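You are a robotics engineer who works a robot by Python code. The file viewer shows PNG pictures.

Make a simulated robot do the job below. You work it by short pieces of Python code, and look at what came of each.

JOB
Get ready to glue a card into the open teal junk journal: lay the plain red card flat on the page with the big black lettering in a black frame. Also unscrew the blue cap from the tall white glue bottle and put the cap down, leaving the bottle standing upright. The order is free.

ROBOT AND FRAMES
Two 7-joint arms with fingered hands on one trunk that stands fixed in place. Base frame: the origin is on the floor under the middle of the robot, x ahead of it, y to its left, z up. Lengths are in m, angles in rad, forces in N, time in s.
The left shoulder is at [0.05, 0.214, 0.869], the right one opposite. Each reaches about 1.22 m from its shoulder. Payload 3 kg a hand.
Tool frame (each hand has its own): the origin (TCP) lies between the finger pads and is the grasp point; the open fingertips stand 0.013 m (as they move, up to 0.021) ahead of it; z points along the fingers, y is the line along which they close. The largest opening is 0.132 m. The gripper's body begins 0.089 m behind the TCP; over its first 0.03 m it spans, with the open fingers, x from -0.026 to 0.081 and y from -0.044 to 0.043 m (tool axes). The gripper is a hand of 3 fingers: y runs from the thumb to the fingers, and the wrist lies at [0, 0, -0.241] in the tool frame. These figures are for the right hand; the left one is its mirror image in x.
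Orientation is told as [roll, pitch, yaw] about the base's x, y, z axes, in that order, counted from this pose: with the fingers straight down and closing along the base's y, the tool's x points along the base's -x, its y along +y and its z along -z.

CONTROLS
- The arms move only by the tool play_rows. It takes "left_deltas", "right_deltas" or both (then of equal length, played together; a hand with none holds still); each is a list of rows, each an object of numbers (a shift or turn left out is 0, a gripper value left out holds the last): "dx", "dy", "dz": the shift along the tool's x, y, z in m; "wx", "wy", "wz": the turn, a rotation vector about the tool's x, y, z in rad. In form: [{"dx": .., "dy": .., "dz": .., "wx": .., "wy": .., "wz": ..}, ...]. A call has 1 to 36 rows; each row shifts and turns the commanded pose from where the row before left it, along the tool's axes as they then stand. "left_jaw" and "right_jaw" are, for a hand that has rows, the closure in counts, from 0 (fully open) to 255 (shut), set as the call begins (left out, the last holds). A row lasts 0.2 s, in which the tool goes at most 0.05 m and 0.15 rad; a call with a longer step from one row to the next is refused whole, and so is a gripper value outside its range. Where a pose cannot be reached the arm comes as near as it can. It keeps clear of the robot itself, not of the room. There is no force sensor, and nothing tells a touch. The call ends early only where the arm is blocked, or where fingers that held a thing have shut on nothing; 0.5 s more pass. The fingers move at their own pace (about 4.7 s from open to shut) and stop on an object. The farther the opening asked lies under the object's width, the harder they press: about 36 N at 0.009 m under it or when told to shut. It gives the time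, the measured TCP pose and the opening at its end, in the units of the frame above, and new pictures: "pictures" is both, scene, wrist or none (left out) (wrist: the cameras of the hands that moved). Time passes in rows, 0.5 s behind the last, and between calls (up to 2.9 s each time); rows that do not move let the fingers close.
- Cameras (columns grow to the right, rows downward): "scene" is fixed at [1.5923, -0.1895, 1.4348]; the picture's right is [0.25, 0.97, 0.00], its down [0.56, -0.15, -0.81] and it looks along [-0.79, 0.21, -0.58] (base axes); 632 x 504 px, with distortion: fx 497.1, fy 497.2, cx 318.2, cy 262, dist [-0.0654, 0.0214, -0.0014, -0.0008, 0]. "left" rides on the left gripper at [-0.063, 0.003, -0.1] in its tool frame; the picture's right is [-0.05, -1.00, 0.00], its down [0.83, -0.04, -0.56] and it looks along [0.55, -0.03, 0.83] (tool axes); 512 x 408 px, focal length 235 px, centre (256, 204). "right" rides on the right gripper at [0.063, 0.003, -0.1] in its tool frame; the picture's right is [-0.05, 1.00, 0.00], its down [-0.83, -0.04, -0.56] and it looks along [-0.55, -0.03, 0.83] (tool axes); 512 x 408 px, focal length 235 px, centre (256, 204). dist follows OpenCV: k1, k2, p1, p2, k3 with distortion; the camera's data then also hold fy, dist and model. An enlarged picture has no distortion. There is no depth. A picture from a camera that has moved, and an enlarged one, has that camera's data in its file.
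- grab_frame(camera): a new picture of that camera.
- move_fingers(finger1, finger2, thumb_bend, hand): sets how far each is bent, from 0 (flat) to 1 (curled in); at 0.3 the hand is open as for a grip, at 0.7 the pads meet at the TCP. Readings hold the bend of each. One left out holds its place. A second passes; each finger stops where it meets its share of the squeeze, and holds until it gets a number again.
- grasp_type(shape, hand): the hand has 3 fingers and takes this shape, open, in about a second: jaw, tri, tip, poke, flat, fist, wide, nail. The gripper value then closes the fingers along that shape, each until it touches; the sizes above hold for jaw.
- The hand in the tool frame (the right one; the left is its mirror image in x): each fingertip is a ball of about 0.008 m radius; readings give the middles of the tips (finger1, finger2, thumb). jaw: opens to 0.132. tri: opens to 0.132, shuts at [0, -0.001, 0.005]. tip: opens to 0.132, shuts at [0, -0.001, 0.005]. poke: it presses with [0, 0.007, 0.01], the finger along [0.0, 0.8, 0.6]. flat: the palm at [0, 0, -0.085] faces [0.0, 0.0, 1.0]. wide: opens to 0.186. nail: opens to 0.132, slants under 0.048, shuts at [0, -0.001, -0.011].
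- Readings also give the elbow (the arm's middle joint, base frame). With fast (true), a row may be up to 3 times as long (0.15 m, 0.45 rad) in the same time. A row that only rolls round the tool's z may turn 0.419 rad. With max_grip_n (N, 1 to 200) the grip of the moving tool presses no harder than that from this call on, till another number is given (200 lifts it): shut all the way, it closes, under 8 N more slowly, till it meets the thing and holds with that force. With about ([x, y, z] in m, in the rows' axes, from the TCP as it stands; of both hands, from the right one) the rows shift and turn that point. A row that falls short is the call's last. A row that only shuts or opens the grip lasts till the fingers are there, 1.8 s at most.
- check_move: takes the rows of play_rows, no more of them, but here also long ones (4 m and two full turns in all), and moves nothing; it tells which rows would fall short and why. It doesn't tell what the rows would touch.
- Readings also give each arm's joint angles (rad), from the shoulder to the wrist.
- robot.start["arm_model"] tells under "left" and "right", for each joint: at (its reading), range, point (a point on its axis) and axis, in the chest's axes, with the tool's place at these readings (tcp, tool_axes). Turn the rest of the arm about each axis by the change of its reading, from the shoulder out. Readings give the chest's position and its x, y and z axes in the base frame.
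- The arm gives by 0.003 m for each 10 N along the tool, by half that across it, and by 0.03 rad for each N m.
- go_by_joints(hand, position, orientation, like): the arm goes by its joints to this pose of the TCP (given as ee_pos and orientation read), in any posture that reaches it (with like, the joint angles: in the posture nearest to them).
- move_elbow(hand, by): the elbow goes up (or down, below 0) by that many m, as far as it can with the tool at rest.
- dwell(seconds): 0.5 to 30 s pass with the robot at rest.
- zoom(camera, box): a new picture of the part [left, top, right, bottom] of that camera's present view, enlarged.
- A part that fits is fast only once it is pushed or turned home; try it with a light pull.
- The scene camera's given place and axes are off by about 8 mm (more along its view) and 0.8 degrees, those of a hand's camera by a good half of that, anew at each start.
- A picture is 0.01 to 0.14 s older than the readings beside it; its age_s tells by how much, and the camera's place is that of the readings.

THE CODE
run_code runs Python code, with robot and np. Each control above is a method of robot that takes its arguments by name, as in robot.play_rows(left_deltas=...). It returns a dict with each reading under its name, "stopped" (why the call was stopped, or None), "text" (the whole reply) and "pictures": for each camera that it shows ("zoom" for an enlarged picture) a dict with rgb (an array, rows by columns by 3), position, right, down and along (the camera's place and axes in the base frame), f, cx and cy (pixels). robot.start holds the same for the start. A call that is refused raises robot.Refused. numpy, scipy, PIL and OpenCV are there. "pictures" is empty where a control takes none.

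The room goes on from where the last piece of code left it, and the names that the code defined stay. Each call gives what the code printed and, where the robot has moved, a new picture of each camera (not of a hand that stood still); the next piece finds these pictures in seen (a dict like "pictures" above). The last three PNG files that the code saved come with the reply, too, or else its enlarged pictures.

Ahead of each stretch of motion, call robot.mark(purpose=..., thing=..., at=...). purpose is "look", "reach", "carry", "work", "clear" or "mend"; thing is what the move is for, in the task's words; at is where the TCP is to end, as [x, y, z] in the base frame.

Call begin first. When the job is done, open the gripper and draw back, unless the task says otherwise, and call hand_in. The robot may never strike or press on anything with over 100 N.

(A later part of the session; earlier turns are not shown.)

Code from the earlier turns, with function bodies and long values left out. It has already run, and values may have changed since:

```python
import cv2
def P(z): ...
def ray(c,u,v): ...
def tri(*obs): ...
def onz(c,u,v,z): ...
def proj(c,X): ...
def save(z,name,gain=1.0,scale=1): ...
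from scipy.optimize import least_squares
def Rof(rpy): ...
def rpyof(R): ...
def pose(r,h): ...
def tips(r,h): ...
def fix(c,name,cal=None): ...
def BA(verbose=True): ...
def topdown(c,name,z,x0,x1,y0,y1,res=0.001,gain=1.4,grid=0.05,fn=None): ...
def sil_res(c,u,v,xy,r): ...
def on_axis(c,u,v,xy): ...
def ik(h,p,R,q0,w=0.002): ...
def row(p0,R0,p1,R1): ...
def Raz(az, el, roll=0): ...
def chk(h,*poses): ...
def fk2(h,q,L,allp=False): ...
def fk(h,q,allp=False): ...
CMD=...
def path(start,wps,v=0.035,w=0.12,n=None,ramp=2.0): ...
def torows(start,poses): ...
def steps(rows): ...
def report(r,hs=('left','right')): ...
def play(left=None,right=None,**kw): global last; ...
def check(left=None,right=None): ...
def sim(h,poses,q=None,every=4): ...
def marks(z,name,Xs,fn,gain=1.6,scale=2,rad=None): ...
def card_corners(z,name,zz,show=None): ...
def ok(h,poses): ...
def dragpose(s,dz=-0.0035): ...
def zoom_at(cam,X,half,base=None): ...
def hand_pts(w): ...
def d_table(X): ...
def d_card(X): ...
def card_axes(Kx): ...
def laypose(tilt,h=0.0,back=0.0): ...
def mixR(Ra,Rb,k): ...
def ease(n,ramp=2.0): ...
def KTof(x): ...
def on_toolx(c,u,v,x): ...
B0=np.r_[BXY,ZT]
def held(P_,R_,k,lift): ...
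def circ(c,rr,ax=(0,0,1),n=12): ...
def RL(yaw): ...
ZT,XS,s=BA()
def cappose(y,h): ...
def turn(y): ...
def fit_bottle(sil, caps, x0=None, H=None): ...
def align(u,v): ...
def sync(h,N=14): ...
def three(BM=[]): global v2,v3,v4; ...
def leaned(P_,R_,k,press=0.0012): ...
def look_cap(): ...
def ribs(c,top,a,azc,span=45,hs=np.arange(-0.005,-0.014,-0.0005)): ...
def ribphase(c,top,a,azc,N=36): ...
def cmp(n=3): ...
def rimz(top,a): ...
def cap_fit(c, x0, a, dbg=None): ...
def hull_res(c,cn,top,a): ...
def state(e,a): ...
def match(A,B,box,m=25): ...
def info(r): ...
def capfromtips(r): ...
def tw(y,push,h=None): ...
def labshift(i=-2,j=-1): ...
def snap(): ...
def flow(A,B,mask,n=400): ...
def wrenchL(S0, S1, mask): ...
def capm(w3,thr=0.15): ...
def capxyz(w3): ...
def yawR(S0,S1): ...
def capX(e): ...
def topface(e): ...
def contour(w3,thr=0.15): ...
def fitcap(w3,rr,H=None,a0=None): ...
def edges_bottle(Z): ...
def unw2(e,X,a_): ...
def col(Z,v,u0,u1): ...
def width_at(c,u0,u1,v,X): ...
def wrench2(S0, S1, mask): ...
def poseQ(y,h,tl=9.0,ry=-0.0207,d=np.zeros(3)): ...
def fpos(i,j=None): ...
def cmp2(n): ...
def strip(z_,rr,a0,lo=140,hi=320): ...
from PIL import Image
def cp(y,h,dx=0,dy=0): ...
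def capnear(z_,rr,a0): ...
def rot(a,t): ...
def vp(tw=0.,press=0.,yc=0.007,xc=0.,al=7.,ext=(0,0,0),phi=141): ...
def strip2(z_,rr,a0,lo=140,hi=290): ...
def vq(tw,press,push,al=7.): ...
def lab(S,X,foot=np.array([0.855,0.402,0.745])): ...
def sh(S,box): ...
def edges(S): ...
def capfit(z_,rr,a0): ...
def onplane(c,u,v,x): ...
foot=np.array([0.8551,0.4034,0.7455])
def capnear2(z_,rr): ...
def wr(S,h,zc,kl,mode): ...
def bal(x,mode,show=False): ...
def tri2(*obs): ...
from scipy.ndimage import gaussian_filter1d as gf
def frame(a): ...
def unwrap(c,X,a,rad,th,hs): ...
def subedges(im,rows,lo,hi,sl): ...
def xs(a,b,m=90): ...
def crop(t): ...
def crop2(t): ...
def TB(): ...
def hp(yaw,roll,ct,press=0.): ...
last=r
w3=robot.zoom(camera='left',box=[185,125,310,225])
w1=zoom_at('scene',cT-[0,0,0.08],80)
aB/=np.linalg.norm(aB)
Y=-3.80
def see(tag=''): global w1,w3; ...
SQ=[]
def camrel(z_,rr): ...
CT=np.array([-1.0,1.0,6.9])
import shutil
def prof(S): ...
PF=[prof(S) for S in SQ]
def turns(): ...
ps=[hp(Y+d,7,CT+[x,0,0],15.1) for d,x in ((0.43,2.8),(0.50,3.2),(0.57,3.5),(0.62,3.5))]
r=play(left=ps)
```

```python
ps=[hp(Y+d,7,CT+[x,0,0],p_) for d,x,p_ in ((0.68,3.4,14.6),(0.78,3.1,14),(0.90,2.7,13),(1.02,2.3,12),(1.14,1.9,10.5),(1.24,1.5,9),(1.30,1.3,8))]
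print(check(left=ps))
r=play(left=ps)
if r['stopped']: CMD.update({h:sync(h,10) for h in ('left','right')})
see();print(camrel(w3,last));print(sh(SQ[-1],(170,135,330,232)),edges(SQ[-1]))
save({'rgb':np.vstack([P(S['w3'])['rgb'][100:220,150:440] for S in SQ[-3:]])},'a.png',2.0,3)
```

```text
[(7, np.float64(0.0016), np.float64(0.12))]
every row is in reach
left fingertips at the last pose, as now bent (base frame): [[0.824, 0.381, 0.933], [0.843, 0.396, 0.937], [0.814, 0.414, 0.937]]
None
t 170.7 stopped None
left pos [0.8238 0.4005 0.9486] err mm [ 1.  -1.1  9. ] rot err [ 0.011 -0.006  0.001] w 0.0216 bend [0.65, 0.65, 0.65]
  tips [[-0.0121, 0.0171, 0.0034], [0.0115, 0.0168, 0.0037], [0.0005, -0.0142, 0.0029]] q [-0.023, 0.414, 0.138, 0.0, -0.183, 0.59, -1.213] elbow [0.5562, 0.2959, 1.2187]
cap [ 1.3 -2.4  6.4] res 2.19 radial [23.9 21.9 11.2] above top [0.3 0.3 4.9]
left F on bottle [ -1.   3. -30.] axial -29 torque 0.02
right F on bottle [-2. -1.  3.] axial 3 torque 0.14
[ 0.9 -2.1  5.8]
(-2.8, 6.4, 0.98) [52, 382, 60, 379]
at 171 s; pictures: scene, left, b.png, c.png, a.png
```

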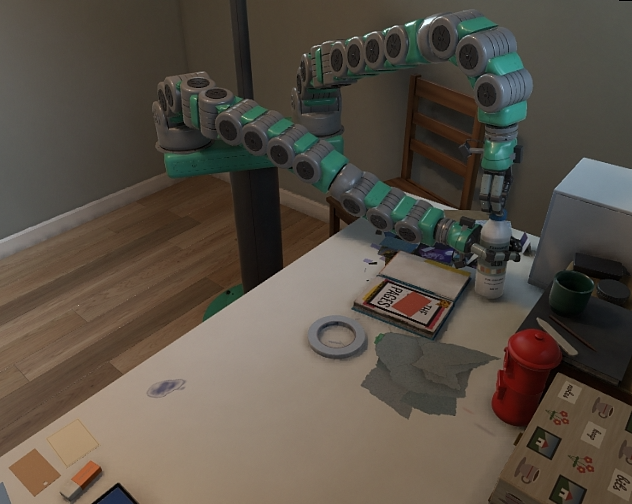

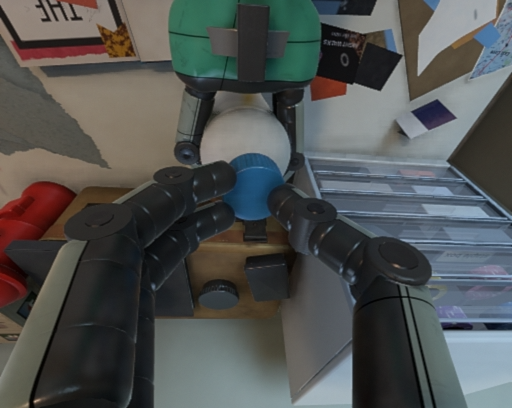

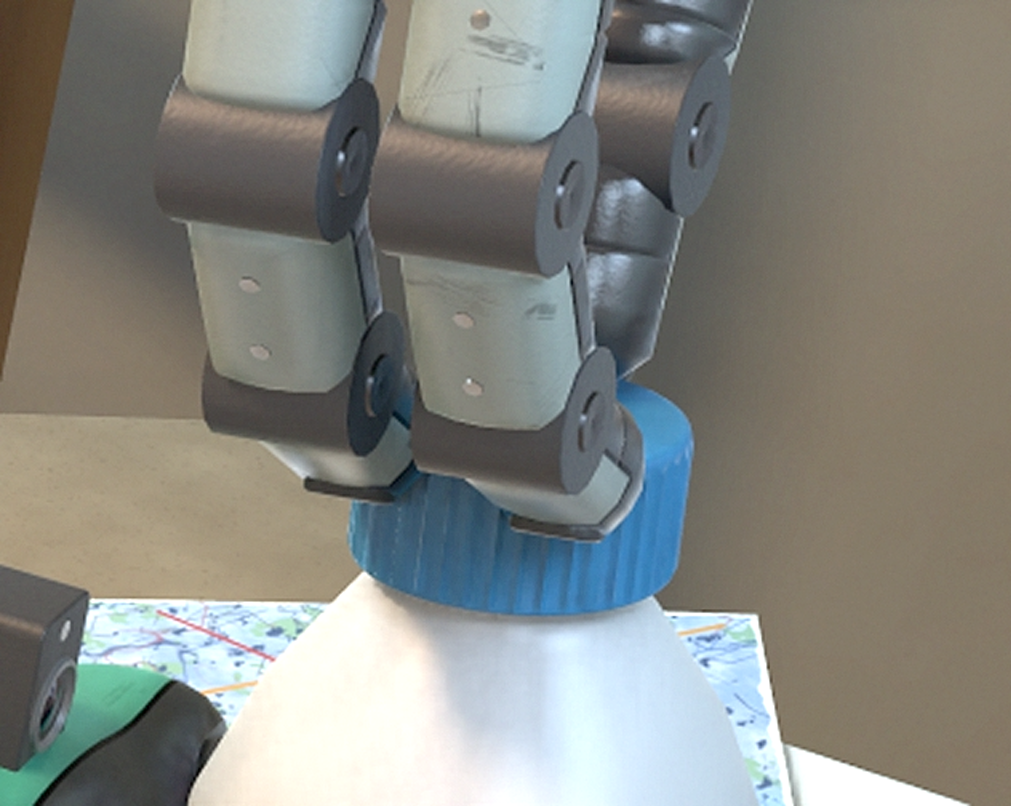

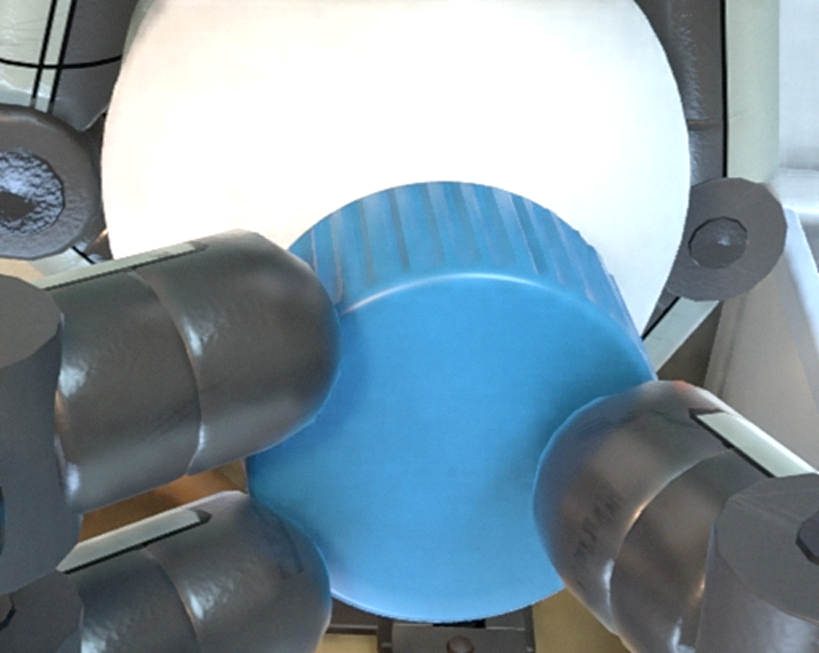

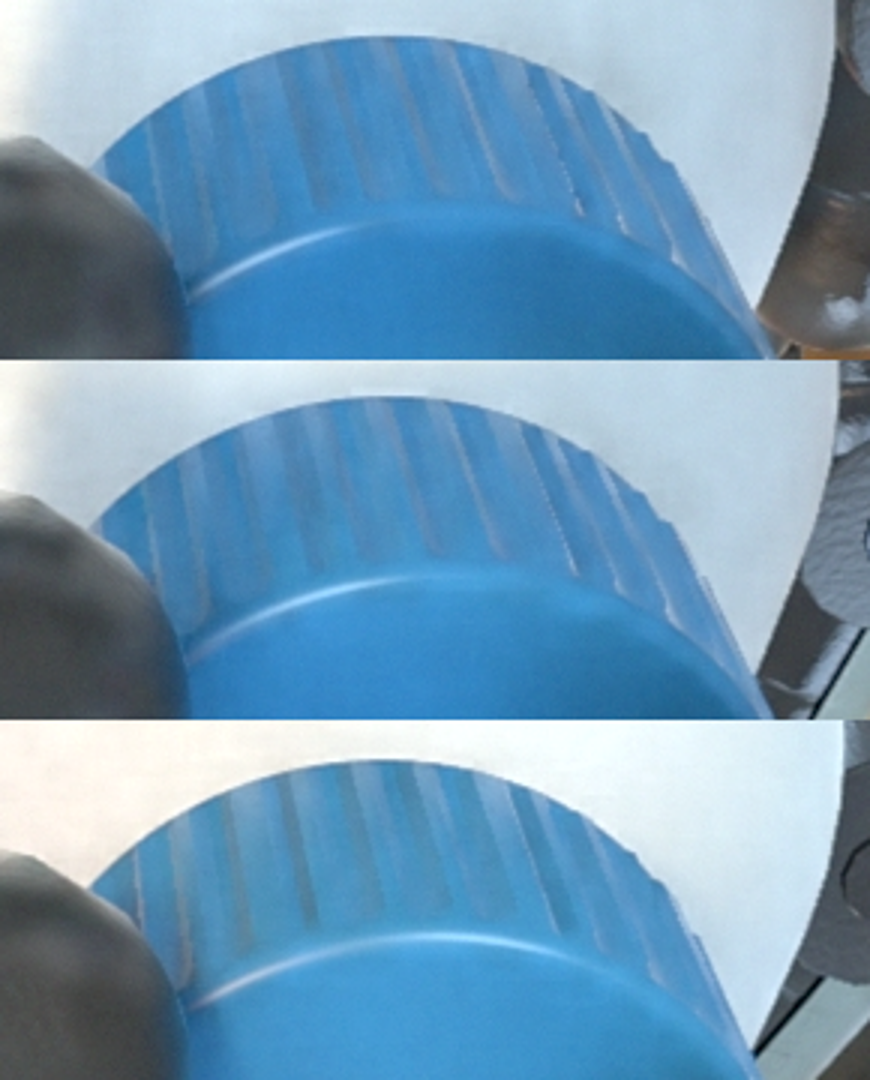

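```python
XC=np.array([0.8238,0.4013,0.9411]);Yc=Y+1.30
rel=[hp(Yc,7,[x,y,6.9],p_) for x,y,p_ in ((0.3,0.5,4),(0.3,0.2,1),(0.3,0,-0.8),(0.3,0,-1.5),(0.2,0.3,-1.5))]
YS=-4.2;CG=np.array([0,1.4,-0.9])
ps=rel+path(rel[-1],[hp(Yc-0.5,4,(0,1.0,7.5)),hp(YS,0,CG)],n=9)
print(check(left=ps+path(ps[-1],[hp(y,0,CG) for y in np.arange(YS+0.5,1.62,0.48)],n=20)))
robot.mark(purpose='reach',thing='blue cap',at=list(map(float,ps[-1][0])))
r=play(left=ps,left_jaw=172,fast=True)
see();print(camrel(w3,last))
Image.fromarray(np.vstack([strip(S['w3'],S['r'],aB,70,220) for S in SQ[:1]+SQ[-1:]])).save('a.png')
```

```text
[(34, np.float64(0.0044), np.float64(0.323))]
every row is in reach
left fingertips at the last pose, as now bent (base frame): [[0.809, 0.413, 0.934], [0.809, 0.389, 0.933], [0.841, 0.401, 0.94]]
None
t 174.0 stopped None
left pos [0.8255 0.4031 0.9409] err mm [0.4 1.1 0.5] rot err [ 0.003 -0.001 -0.007] w 0.0436 bend [0.57, 0.57, 0.57]
  tips [[-0.0121, 0.0296, 0.0051], [0.0116, 0.0302, 0.0054], [0.0007, -0.0313, 0.0032]] q [0.257, 0.375, -0.003, 0.075, 0.033, 0.52, -2.883] elbow [0.5362, 0.3355, 1.2469]
cap [ 2.8  0.7 -0.6] res 0.43 radial [32.5 30.8 32.1] above top [-5.7 -6.  -3.7]
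left F on bottle [-1. -2. -1.] axial -1 torque 0.24
right F on bottle [-0. -3. -1.] axial -1 torque -0.0
[ 0.8  0.  -1.4]
160.3 [0.8251 0.4005 0.941 ] [2.7 0.9 6.6] 0.34 154.2
174.0 [0.8262 0.4003 0.9415] [ 2.8  0.7 -0.6] 0.43 120.5
at 174 s; pictures: scene, left, b.png, c.png, a.png
```

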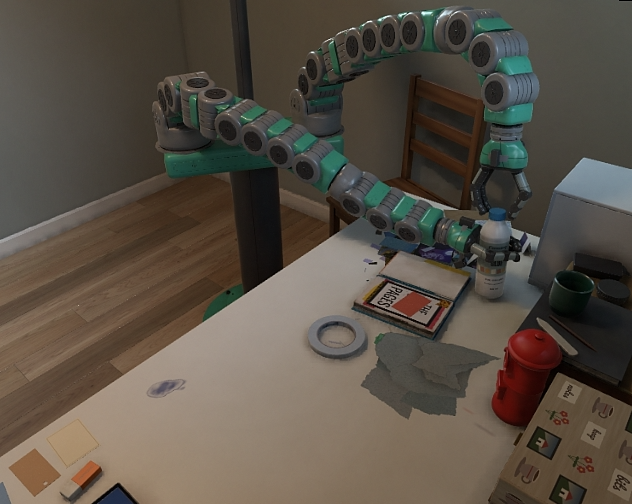

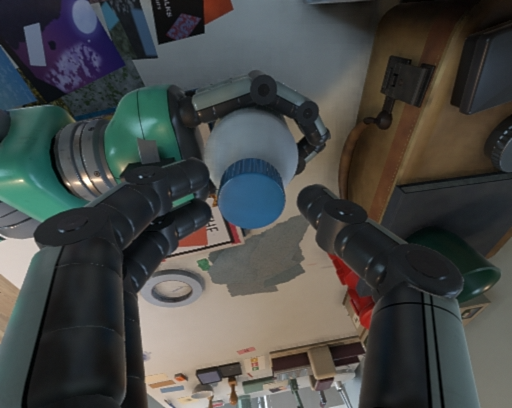

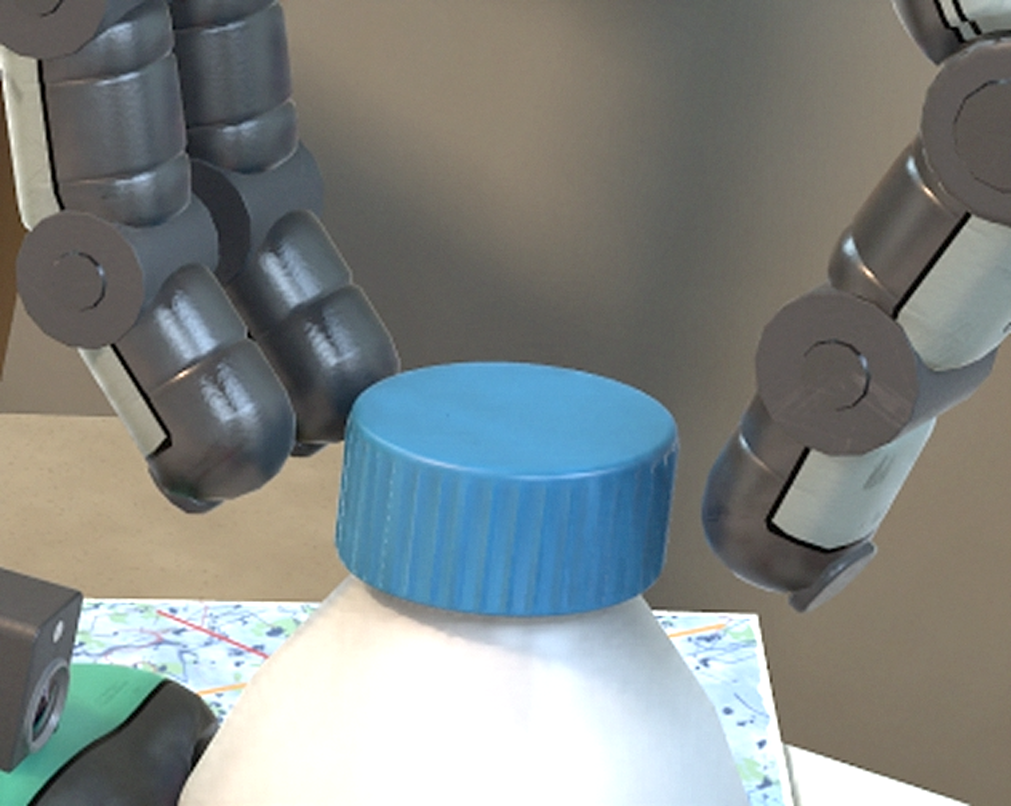

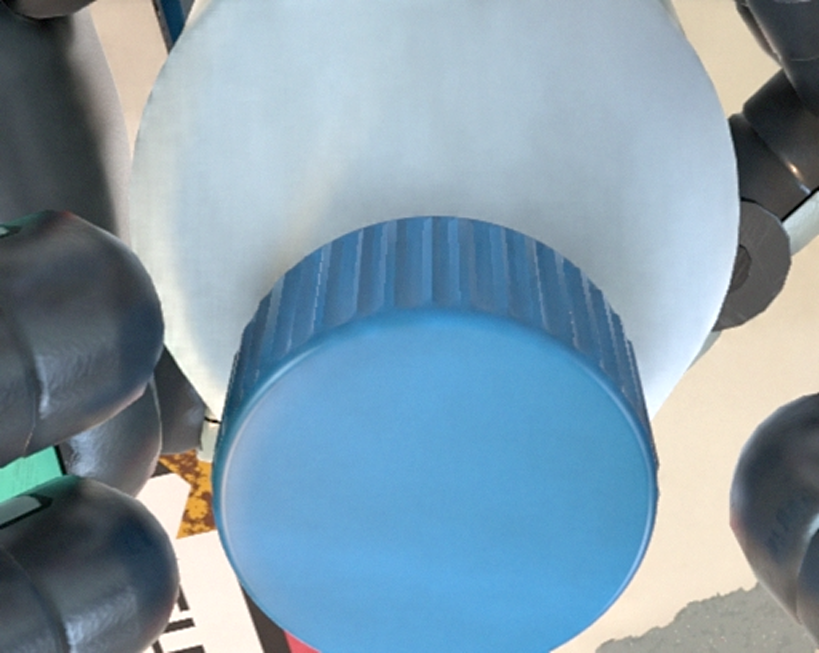

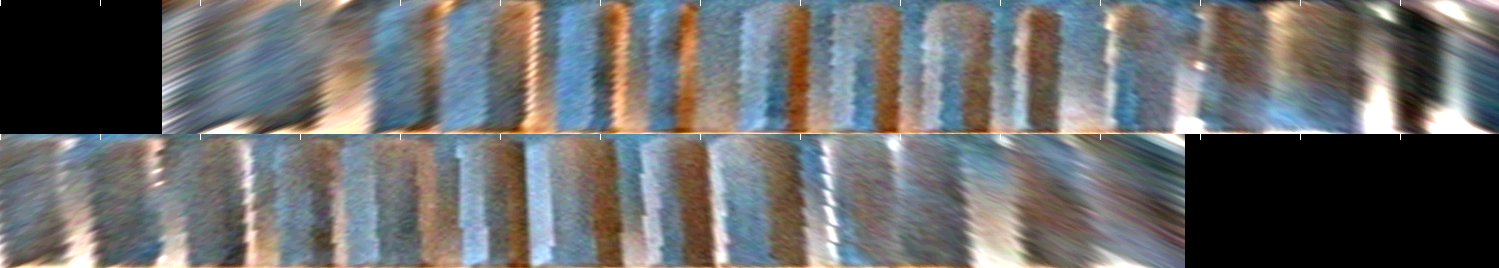

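```python
XC=np.array([0.8245,0.4015,0.9413]);CG=np.array([0,1.3,-0.8])
r=play(left=[hp(YS,0,CG)]*5,left_jaw=255,max_grip_n=20);see();print(camrel(w3,last));shutil.copy('c.png','a.png')
def un(y,pull=0.): return hp(y,0,CG,-(3.0*(y-YS)/(2*np.pi)+pull))
robot.mark(purpose='work',thing='blue cap',at=list(map(float,un(1.55)[0])))
if 0.024<r['left_gripper_width']<0.034:
    ps=path(CMD['left'],[un(y) for y in np.linspace(YS,-1.0,9)[1:]],n=13)
    r=play(left=ps,fast=True);see();print(camrel(w3,last));print(sh(SQ[-1],(170,135,330,232)),edges(SQ[-1]))
```

```text
t 176.6 stopped None
left pos [0.8258 0.4026 0.9407] err mm [ 0.1  0.5 -0. ] rot err [ 0.    -0.001 -0.005] w 0.0262 bend [0.63, 0.62, 0.62]
  tips [[-0.0117, 0.0203, 0.0048], [0.0121, 0.0211, 0.0049], [-0.0002, -0.0214, 0.0044]] q [0.257, 0.377, -0.003, 0.073, 0.035, 0.52, -2.882] elbow [0.5339, 0.3381, 1.2439]
cap [3.2 0.8 0.9] res 3.51 radial [24.6 22.2 22.4] above top [-4.  -4.  -3.5]
left F on bottle [-0. -1.  0.] axial 0 torque 0.16
right F on bottle [-0. -3. -2.] axial -1 torque -0.13
[1.2 0.2 0.2]
t 179.5 stopped None
left pos [0.823  0.4    0.9408] err mm [-0.3 -0.8 -1. ] rot err [ 0.004  0.005 -0.002] w 0.0262 bend [0.63, 0.62, 0.62]
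  tips [[-0.0117, 0.021, 0.0047], [0.0121, 0.0211, 0.0049], [-0.0002, -0.0214, 0.0044]] q [-0.161, 0.405, 0.258, 0.005, -0.133, 0.569, 0.195] elbow [0.5422, 0.3048, 1.2163]
cap [ 3. -0. -3.] res 1.48 radial [25.6 23.  21.6] above top [-7.8 -7.9 -7.3]
left F on bottle [0. 1. 3.] axial 3 torque 0.11
right F on bottle [-0. -2. -1.] axial -1 torque -0.14
[ 0.4  0.4 -3.1]
(-1.6, 4.8, 0.99) [55, 383, 63, 379]
at 180 s; pictures: scene, left, a.png, b.png, c.png
```

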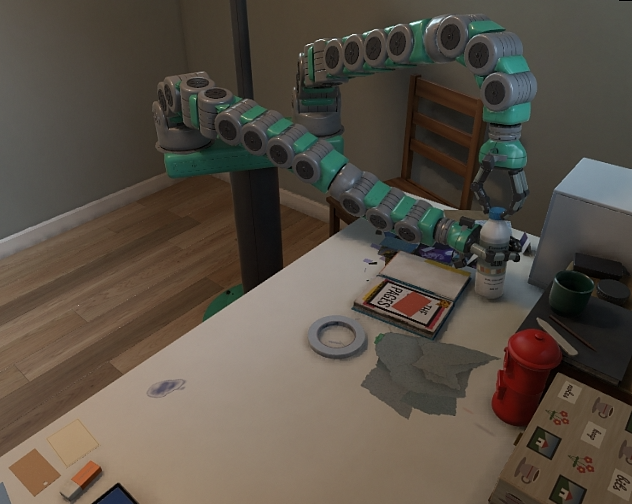

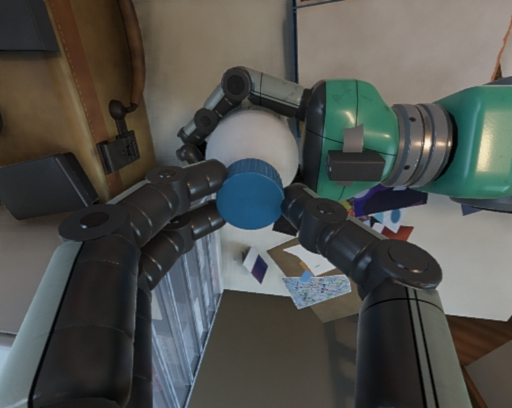

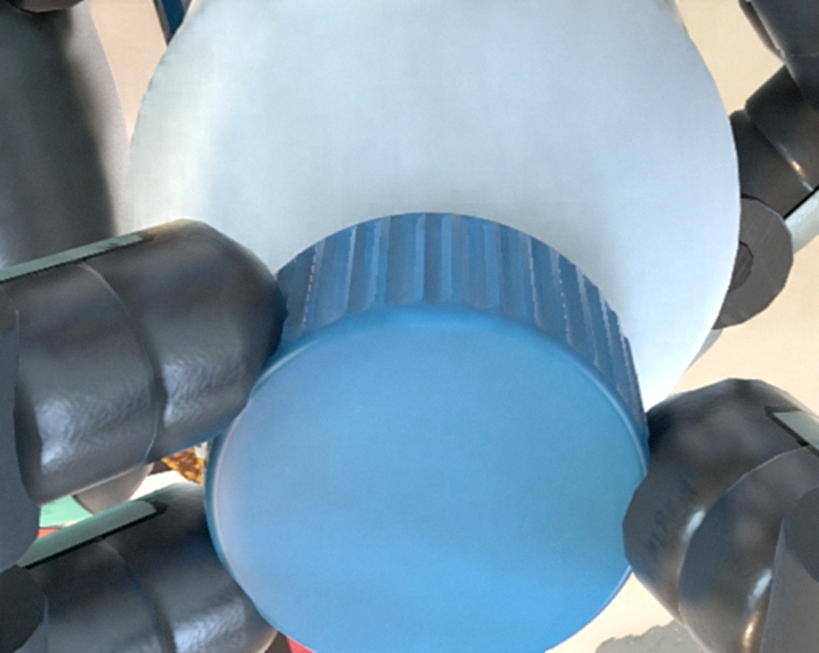

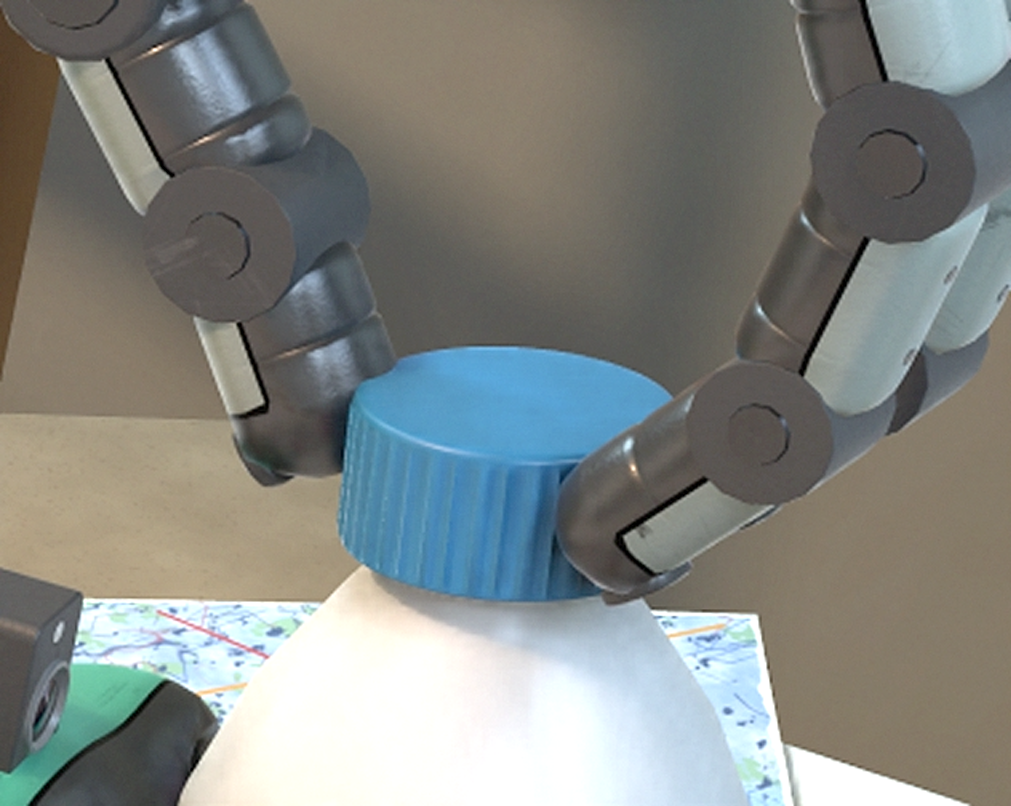

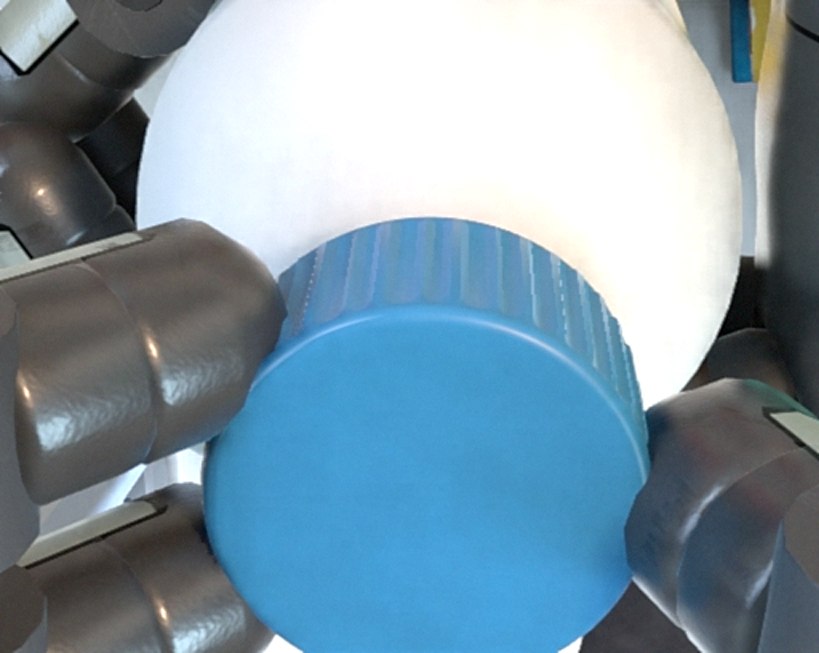

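```python
ps=path(CMD['left'],[un(y,(y+1)/2.62*1.2) for y in np.linspace(-1.0,1.62,8)[1:]],n=11)
print(check(left=ps))
r=play(left=ps,fast=True);see();print(camrel(w3,last));print(sh(SQ[-1],(170,135,330,232)),edges(SQ[-1]))
```

```text
[(11, np.float64(0.0005), np.float64(0.292))]
every row is in reach
left fingertips at the last pose, as now bent (base frame): [[0.805, 0.413, 0.936], [0.806, 0.389, 0.936], [0.847, 0.403, 0.944]]
None
t 182.1 stopped None
left pos [0.8246 0.4012 0.9441] err mm [-0.7 -0.3 -0.5] rot err [ 0.001  0.002 -0.003] w 0.026 bend [0.63, 0.62, 0.62]
  tips [[-0.0125, 0.0203, 0.0051], [0.0121, 0.0211, 0.0049], [-0.0002, -0.0214, 0.0044]] q [-0.157, 0.414, 0.258, -0.01, -0.115, 0.583, 2.812] elbow [0.5477, 0.3034, 1.2087]
Traceback (most recent call last):
  File "code160", line 3, in <module>
    r=play(left=ps,fast=True);see();print(camrel(w3,last));print(sh(SQ[-1],(170,135,330,232)),edges(SQ[-1]))
                              ~~~^^
  File "code150", line 13, in see
    X,a,res=capfit(w3,r,aB);t=np.array(r['left_fingertips'])-X;hh=t@a;rad=np.linalg.norm(t-hh[:,None]*a,axis=1)
            ~~~~~~^^^^^^^^^
  File "code139", line 2, in capfit
    c=fix(z_,'left');p,R=pose(rr,'left');cn=contour(z_)
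                                            ~~~~~~~^^^^
  File "code94", line 6, in contour
    return (max(cv2.findContours(m.astype(np.uint8),cv2.RETR_EXTERNAL,cv2.CHAIN_APPROX_NONE)[0],key=cv2.contourArea)[::8,0]+.5)/4
            ~~~^^^^^^^^^^^^^^^^^^^^^^^^^^^^^^^^^^^^^^^^^^^^^^^^^^^^^^^^^^^^^^^^^^^^^^^^^^^^^^^^^^^^^^^^^^^^^^^^^^^^^
ValueError: max() iterable argument is empty
at 182 s; pictures: scene, left, 829_zoom.png, 830_zoom.png, 831_zoom.png
```

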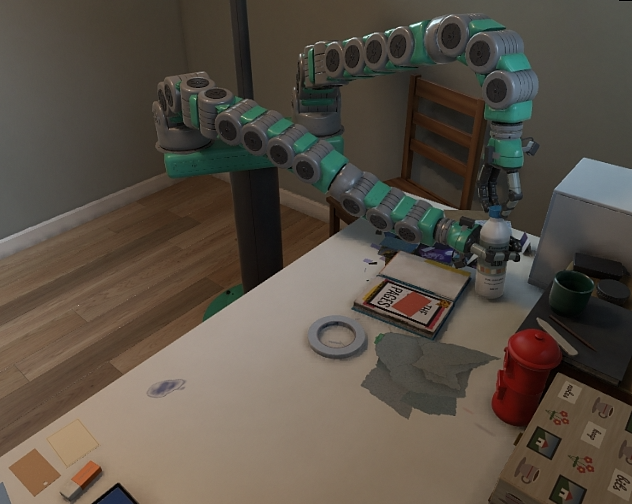

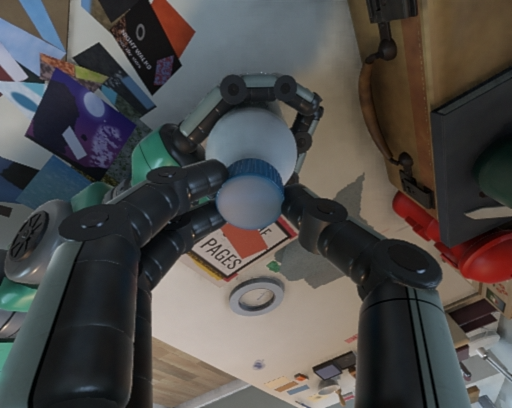

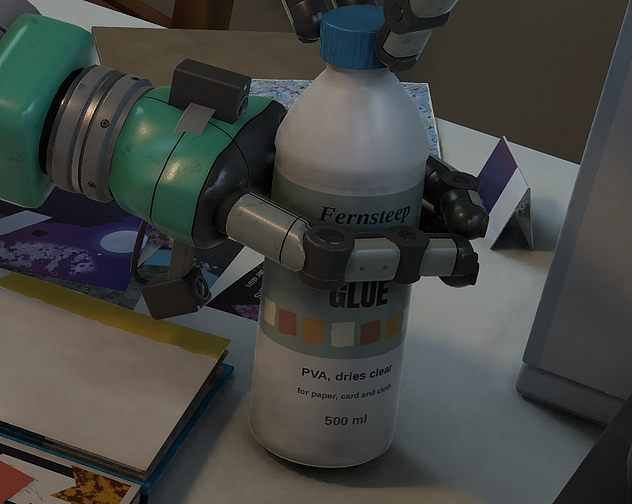

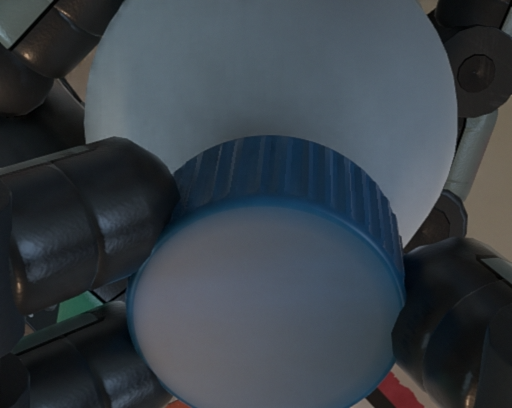

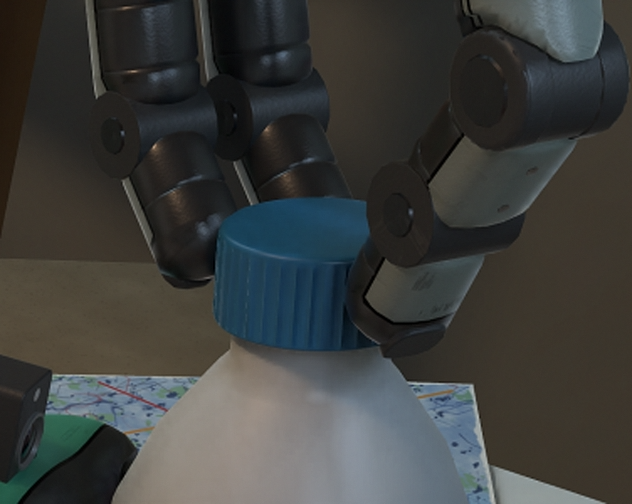

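```python
def mt(A,B,box,m=22):
    l,t,r_,b=box;a=cv2.resize(A[t:b,l:r_].astype(np.float32),None,fx=4,fy=4,interpolation=cv2.INTER_CUBIC);t0=max(0,t-m);bb=cv2.resize(B[t0:b+m,l-8:r_+8].astype(np.float32),None,fx=4,fy=4,interpolation=cv2.INTER_CUBIC)
    _,mx,_,lc=cv2.minMaxLoc(cv2.matchTemplate(bb,a,cv2.TM_CCOEFF_NORMED));return lc[0]/4-8,lc[1]/4-(t-t0),round(mx,2)
def caplow(S):
    im=cv2.GaussianBlur(S['S2']['rgb'].astype(np.float32),(0,0),0.6)[:,350:362].mean(1);bl=(im[:,2]-im[:,0])/im.sum(1);i=np.where(bl[:110]>0.13)[0].max();return i+(bl[i]-0.13)/(bl[i]-bl[i+1])
for S in [SQ[0]]+SQ[-4:]:
    m=mt(SQ[0]['S2']['rgb'],S['S2']['rgb'],(315,200,412,228));print(S['r']['time_s'],m,round(caplow(S),1),'rise mm',round((caplow(SQ[0])+m[1]-caplow(S))*0.43,1))
marks(w1,'scene',[],'b.png',2.0,1.6)
```

```text
160.3 (0.0, 0.0, 1.0) 84.7 rise mm 0.0
174.0 (1.0, 0.25, 0.98) 83.4 rise mm 0.7
176.6 (1.0, -0.5, 0.98) 82.5 rise mm 0.7
179.5 (0.75, 1.0, 0.98) 79.2 rise mm 2.8
182.1 (1.0, 0.5, 0.98) 69.0 rise mm 7.0
at 182 s; pictures: b.png
```

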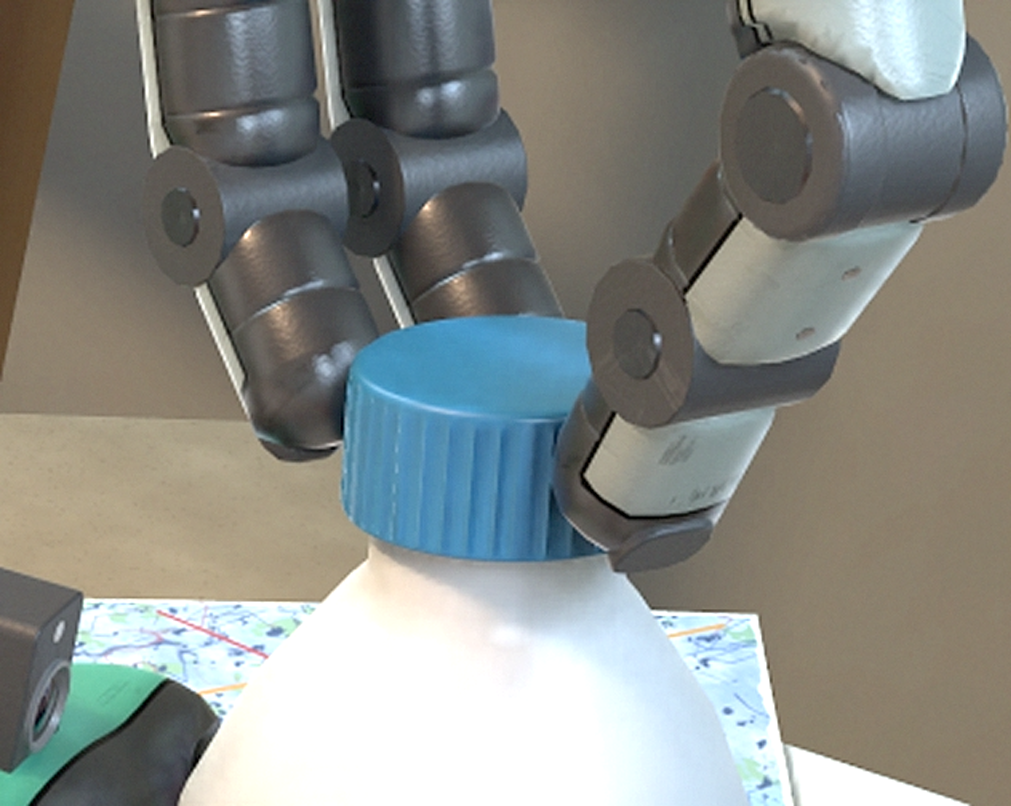

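```python
zz=robot.zoom(camera='scene',box=[250,200,550,400]);c=fix(zz,'scene')
xs_=np.arange(0.35,1.0,0.0006);ys_=np.arange(-0.05,0.65,0.0006)
G=np.stack(np.broadcast_arrays(xs_[:,None],ys_[None,:],ZT),-1);uv=proj(c,G)
M=cv2.remap(np.ascontiguousarray(c['rgb']),uv[0].astype(np.float32),uv[1].astype(np.float32),cv2.INTER_CUBIC);M=np.clip(M*1.8,0,255).astype(np.uint8)
for x in np.arange(0.4,1.0,0.1):
    for y in np.arange(0,0.65,0.1):
        u,v=int((y+0.05)/0.0006),int((x-0.35)/0.0006);cv2.drawMarker(M,(u,v),(0,255,0),0,10,1);cv2.putText(M,'%.1f,%.1f'%(x,y),(u+4,v-4),0,0.4,(0,255,0),1)
Image.fromarray(M).save('a.png');print(last['right_elbow'],CMD['right'][0],CMD['right'][1].round(3),ZT,B0)
```

```text
[0.49, 0.092, 0.944] [0.8759 0.4339 0.8576] [[ 0.059 -0.607  0.792]
 [-0.031  0.792  0.609]
 [-0.998 -0.06   0.028]] 0.7399139449063428 [0.849  0.3951 0.74  ]
at 182 s; pictures: a.png
```

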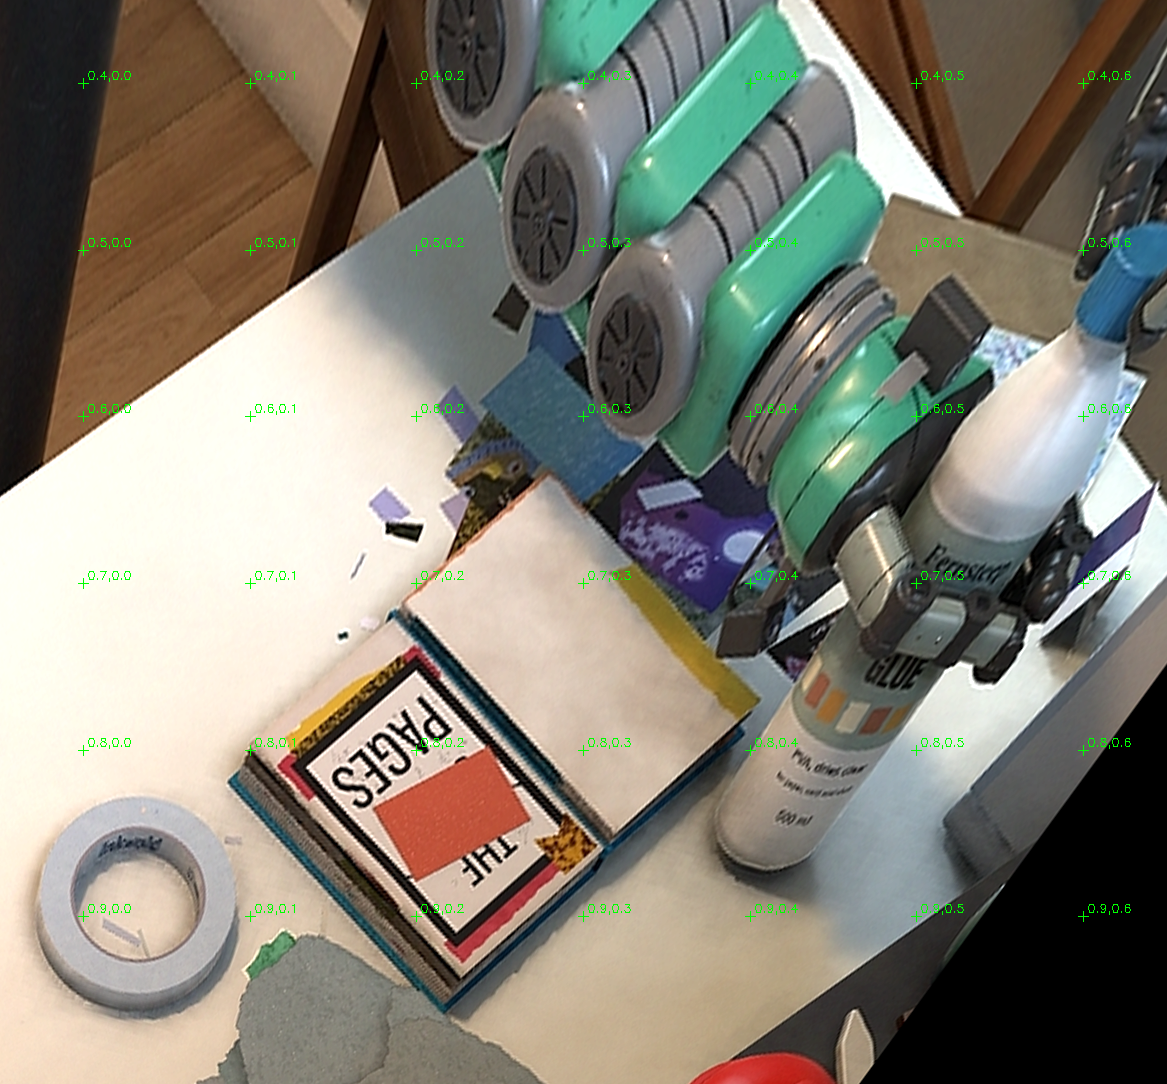

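```python
def bottle_now(X0,a0,show=True):
    cs=fix(robot.zoom(camera='scene',box=[435,205,560,305]),'scene');cr=fix(robot.grab_frame(camera='right')['pictures']['right'],'right');cl=fix(robot.grab_frame(camera='left')['pictures']['left'],'left')
    X,a=np.array(X0),np.array(a0)
    for it,wd in enumerate((10,4)):
        obs=[]
        for c,hs in ((cs,np.r_[np.arange(0.012,0.07,0.003),np.arange(0.128,0.138,0.002)]),(cr,np.arange(0.02,0.095,0.003))):
            g=cv2.GaussianBlur(np.log(c['rgb'].astype(np.float32)+8),(0,0),0.8);H,W=g.shape[:2]
            for h in hs:
                C=X+h*a;d=c['position']-C;d-=a*(a@d);D=np.linalg.norm(d);d/=D;n=np.cross(a,d);k=0.0312/D
                for sg in (-1,1):
                    u,v=proj(c,C+0.0312*(k*d+sg*np.sqrt(1-k*k)*n));iu,iv=int(u),int(v)
                    if not(wd+2<iu<W-wd-3 and 1<iv<H-2): continue
                    e=np.abs(np.diff(g[iv,iu-wd-1:iu+wd+2],axis=0)).sum(-1);i=1+int(np.argmax(e[1:-1]))
                    if e[i]<0.05: continue
                    obs.append((c,iu-wd+i+np.clip(0.5*(e[i-1]-e[i+1])/(e[i-1]-2*e[i]+e[i+1]-1e-9),-1,1),iv+.5))
        rays=[ray(*o) for o in obs]
        def f(x):
            aa=np.r_[x[2:4],1];aa/=np.linalg.norm(aa);Y_=np.r_[x[:2],X0[2]]
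            return np.array([abs((Y_-o)@np.cross(d,aa))/np.linalg.norm(np.cross(d,aa))-0.0312 for o,d in rays])
        s=least_squares(f,np.r_[X[:2],a[:2]/a[2]],loss='cauchy',f_scale=0.0004,x_scale=[.001,.001,.01,.01]);X=np.r_[s.x[:2],X0[2]];a=np.r_[s.x[2:4],1];a/=np.linalg.norm(a)
    print('foot',X.round(4),'axis',a.round(3),'tilt',np.degrees(np.arccos(a[2])).round(1),len(obs),(np.median(np.abs(s.fun))*1000).round(2))
    if show: save(cs,'b.png',2.0,2)
    return X,a
Fb,Ab=bottle_now(foot,(XC-foot)/np.linalg.norm(XC-foot))
def upright(s_,a=None,dz=0.0015):
    a=Au;d=np.array([0,0,-1.]);d-=a*(a@d);q=foot+0.029*d/np.linalg.norm(d);Q=rot(np.cross(a,[0,0,1.]),s_*np.arccos(a[2]))
    return (q+Q@(PR0[0]-q)-[0,0,dz*s_],Q@PR0[1])
PR0=CMD['right'];Au=(XC-foot)/np.linalg.norm(XC-foot);print(Au,upright(1)[0])
print(check(right=[upright(s_) for s_ in (0.5,1)]))
```

```text
foot [0.8529 0.4039 0.7455] axis [-0.136 -0.015  0.991] tilt 7.8 85 0.15
[-0.1544 -0.0096  0.988 ] [0.8933 0.435  0.8467]
[(2, np.float64(0.0103), np.float64(0.078))]
every row is in reach
right fingertips at the last pose, as now bent (base frame): [[0.891, 0.436, 0.835], [0.893, 0.437, 0.859], [0.897, 0.428, 0.846]]
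None
at 182 s; pictures: scene, b.png
```

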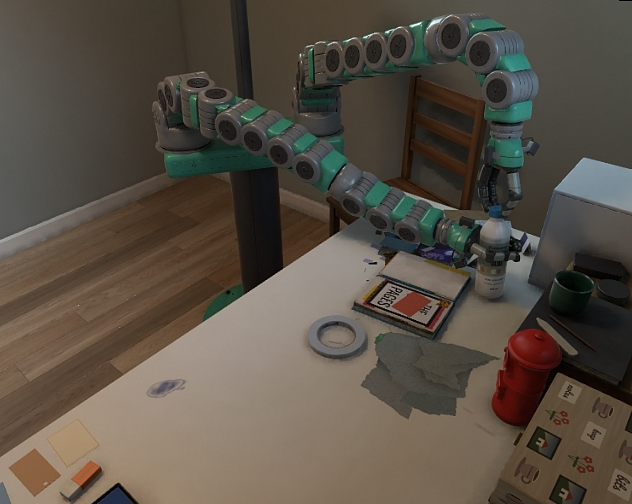

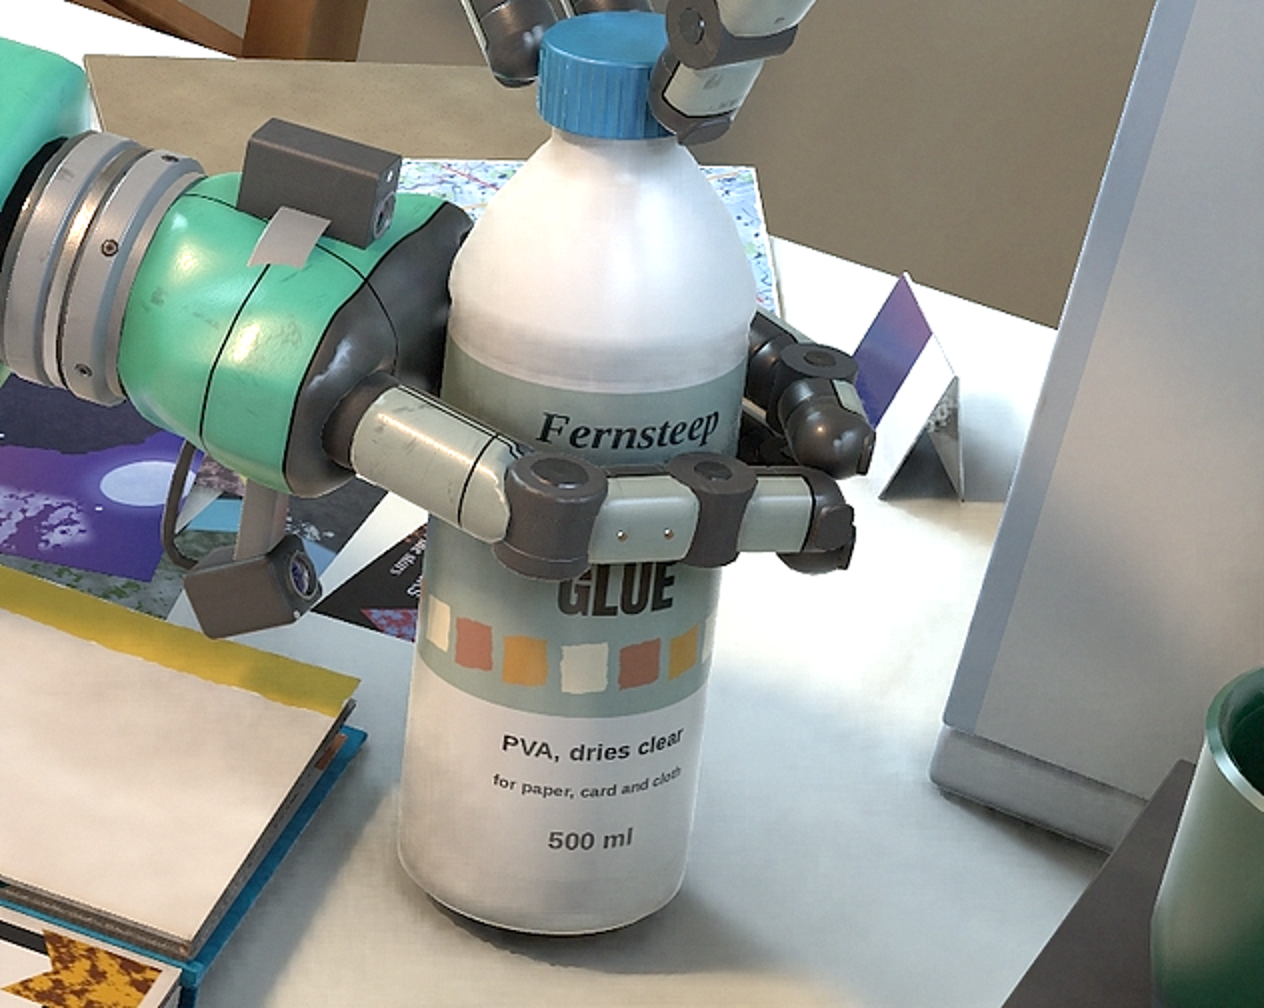

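```python
foot=np.array([0.8535,0.4038,0.7445]);Au=np.array([-0.145,-0.013,0]);Au[2]=np.sqrt(1-Au@Au)
pl,Rl=CMD['left'];PW=(np.array([0.775,0.37,1.035]),Rof([0,0,1.3]))
CAPAT=np.array([0.70,0.08,ZT+0.0162])
pL=path(CMD['left'],[(pl+0.012*Au,Rl,0.006),(pl+0.028*Au,Rl,0.009),(PW[0],PW[1],0.016)],n=13)
pR=[CMD['right']]*5+path(CMD['right'],[upright(0.5),upright(1)],n=8)
print(check(left=pL,right=pR))
robot.mark(purpose='carry',thing='blue cap',at=list(map(float,CAPAT)))
r=play(left=pL,right=pR)
Fb,Ab=bottle_now(np.array([0.854,0.404,0.74]),np.array([0,0,1.]))
w3=robot.zoom(camera='left',box=[185,135,310,235]);marks(w3,'left',[],'c.png',2.0,1.5)
```

```text
[(13, np.float64(0.0163), np.float64(0.083)), (13, np.float64(0.0033), np.float64(0.024))]
left hand would fall short: row 12, 13 (row 12: joint 6 at its end (1 is at the shoulder); short by 0.01 m and 0.052 rad; no clear posture reaches the last pose from here; it does with the tool turned by [-0.07, -0.244, 0.0] rad about the base axes)
left fingertips at the last pose, as now bent (base frame): [[0.759, 0.387, 1.03], [0.752, 0.364, 1.029], [0.795, 0.365, 1.031]]
right fingertips at the last pose, as now bent (base frame): [[0.89, 0.437, 0.835], [0.892, 0.437, 0.859], [0.897, 0.429, 0.847]]
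None
t 185.0 stopped None
left pos [0.7851 0.3779 1.0257] err mm [10.1  7.9 -9.3] rot err [-0.002 -0.041  0.073] w 0.026 bend [0.63, 0.62, 0.62]
  tips [[-0.0125, 0.0203, 0.0051], [0.0121, 0.0211, 0.0049], [-0.0002, -0.0214, 0.0044]] q [0.243, 0.394, -0.01, -0.037, 0.019, 0.688, 2.731] elbow [0.5352, 0.3269, 1.2632]
right pos [0.8908 0.4351 0.8478] err mm [-1.5 -0.3  0.8] rot err [-0.007 -0.001 -0.   ] w 0.0136 bend [0.73, 0.74, 0.66]
  tips [[0.0124, 0.0025, 0.0023], [-0.0119, 0.0032, -0.0008], [0.0, -0.0083, -0.0009]] q [-0.372, 0.574, -0.195, 0.056, 0.374, -0.098, -1.965] elbow [0.4979, 0.0981, 0.9595]
foot [0.854  0.4027 0.74  ] axis [ 0.    -0.001  1.   ] tilt 0.1 85 0.2
at 185 s; pictures: scene, right, left, b.png, c.png
```

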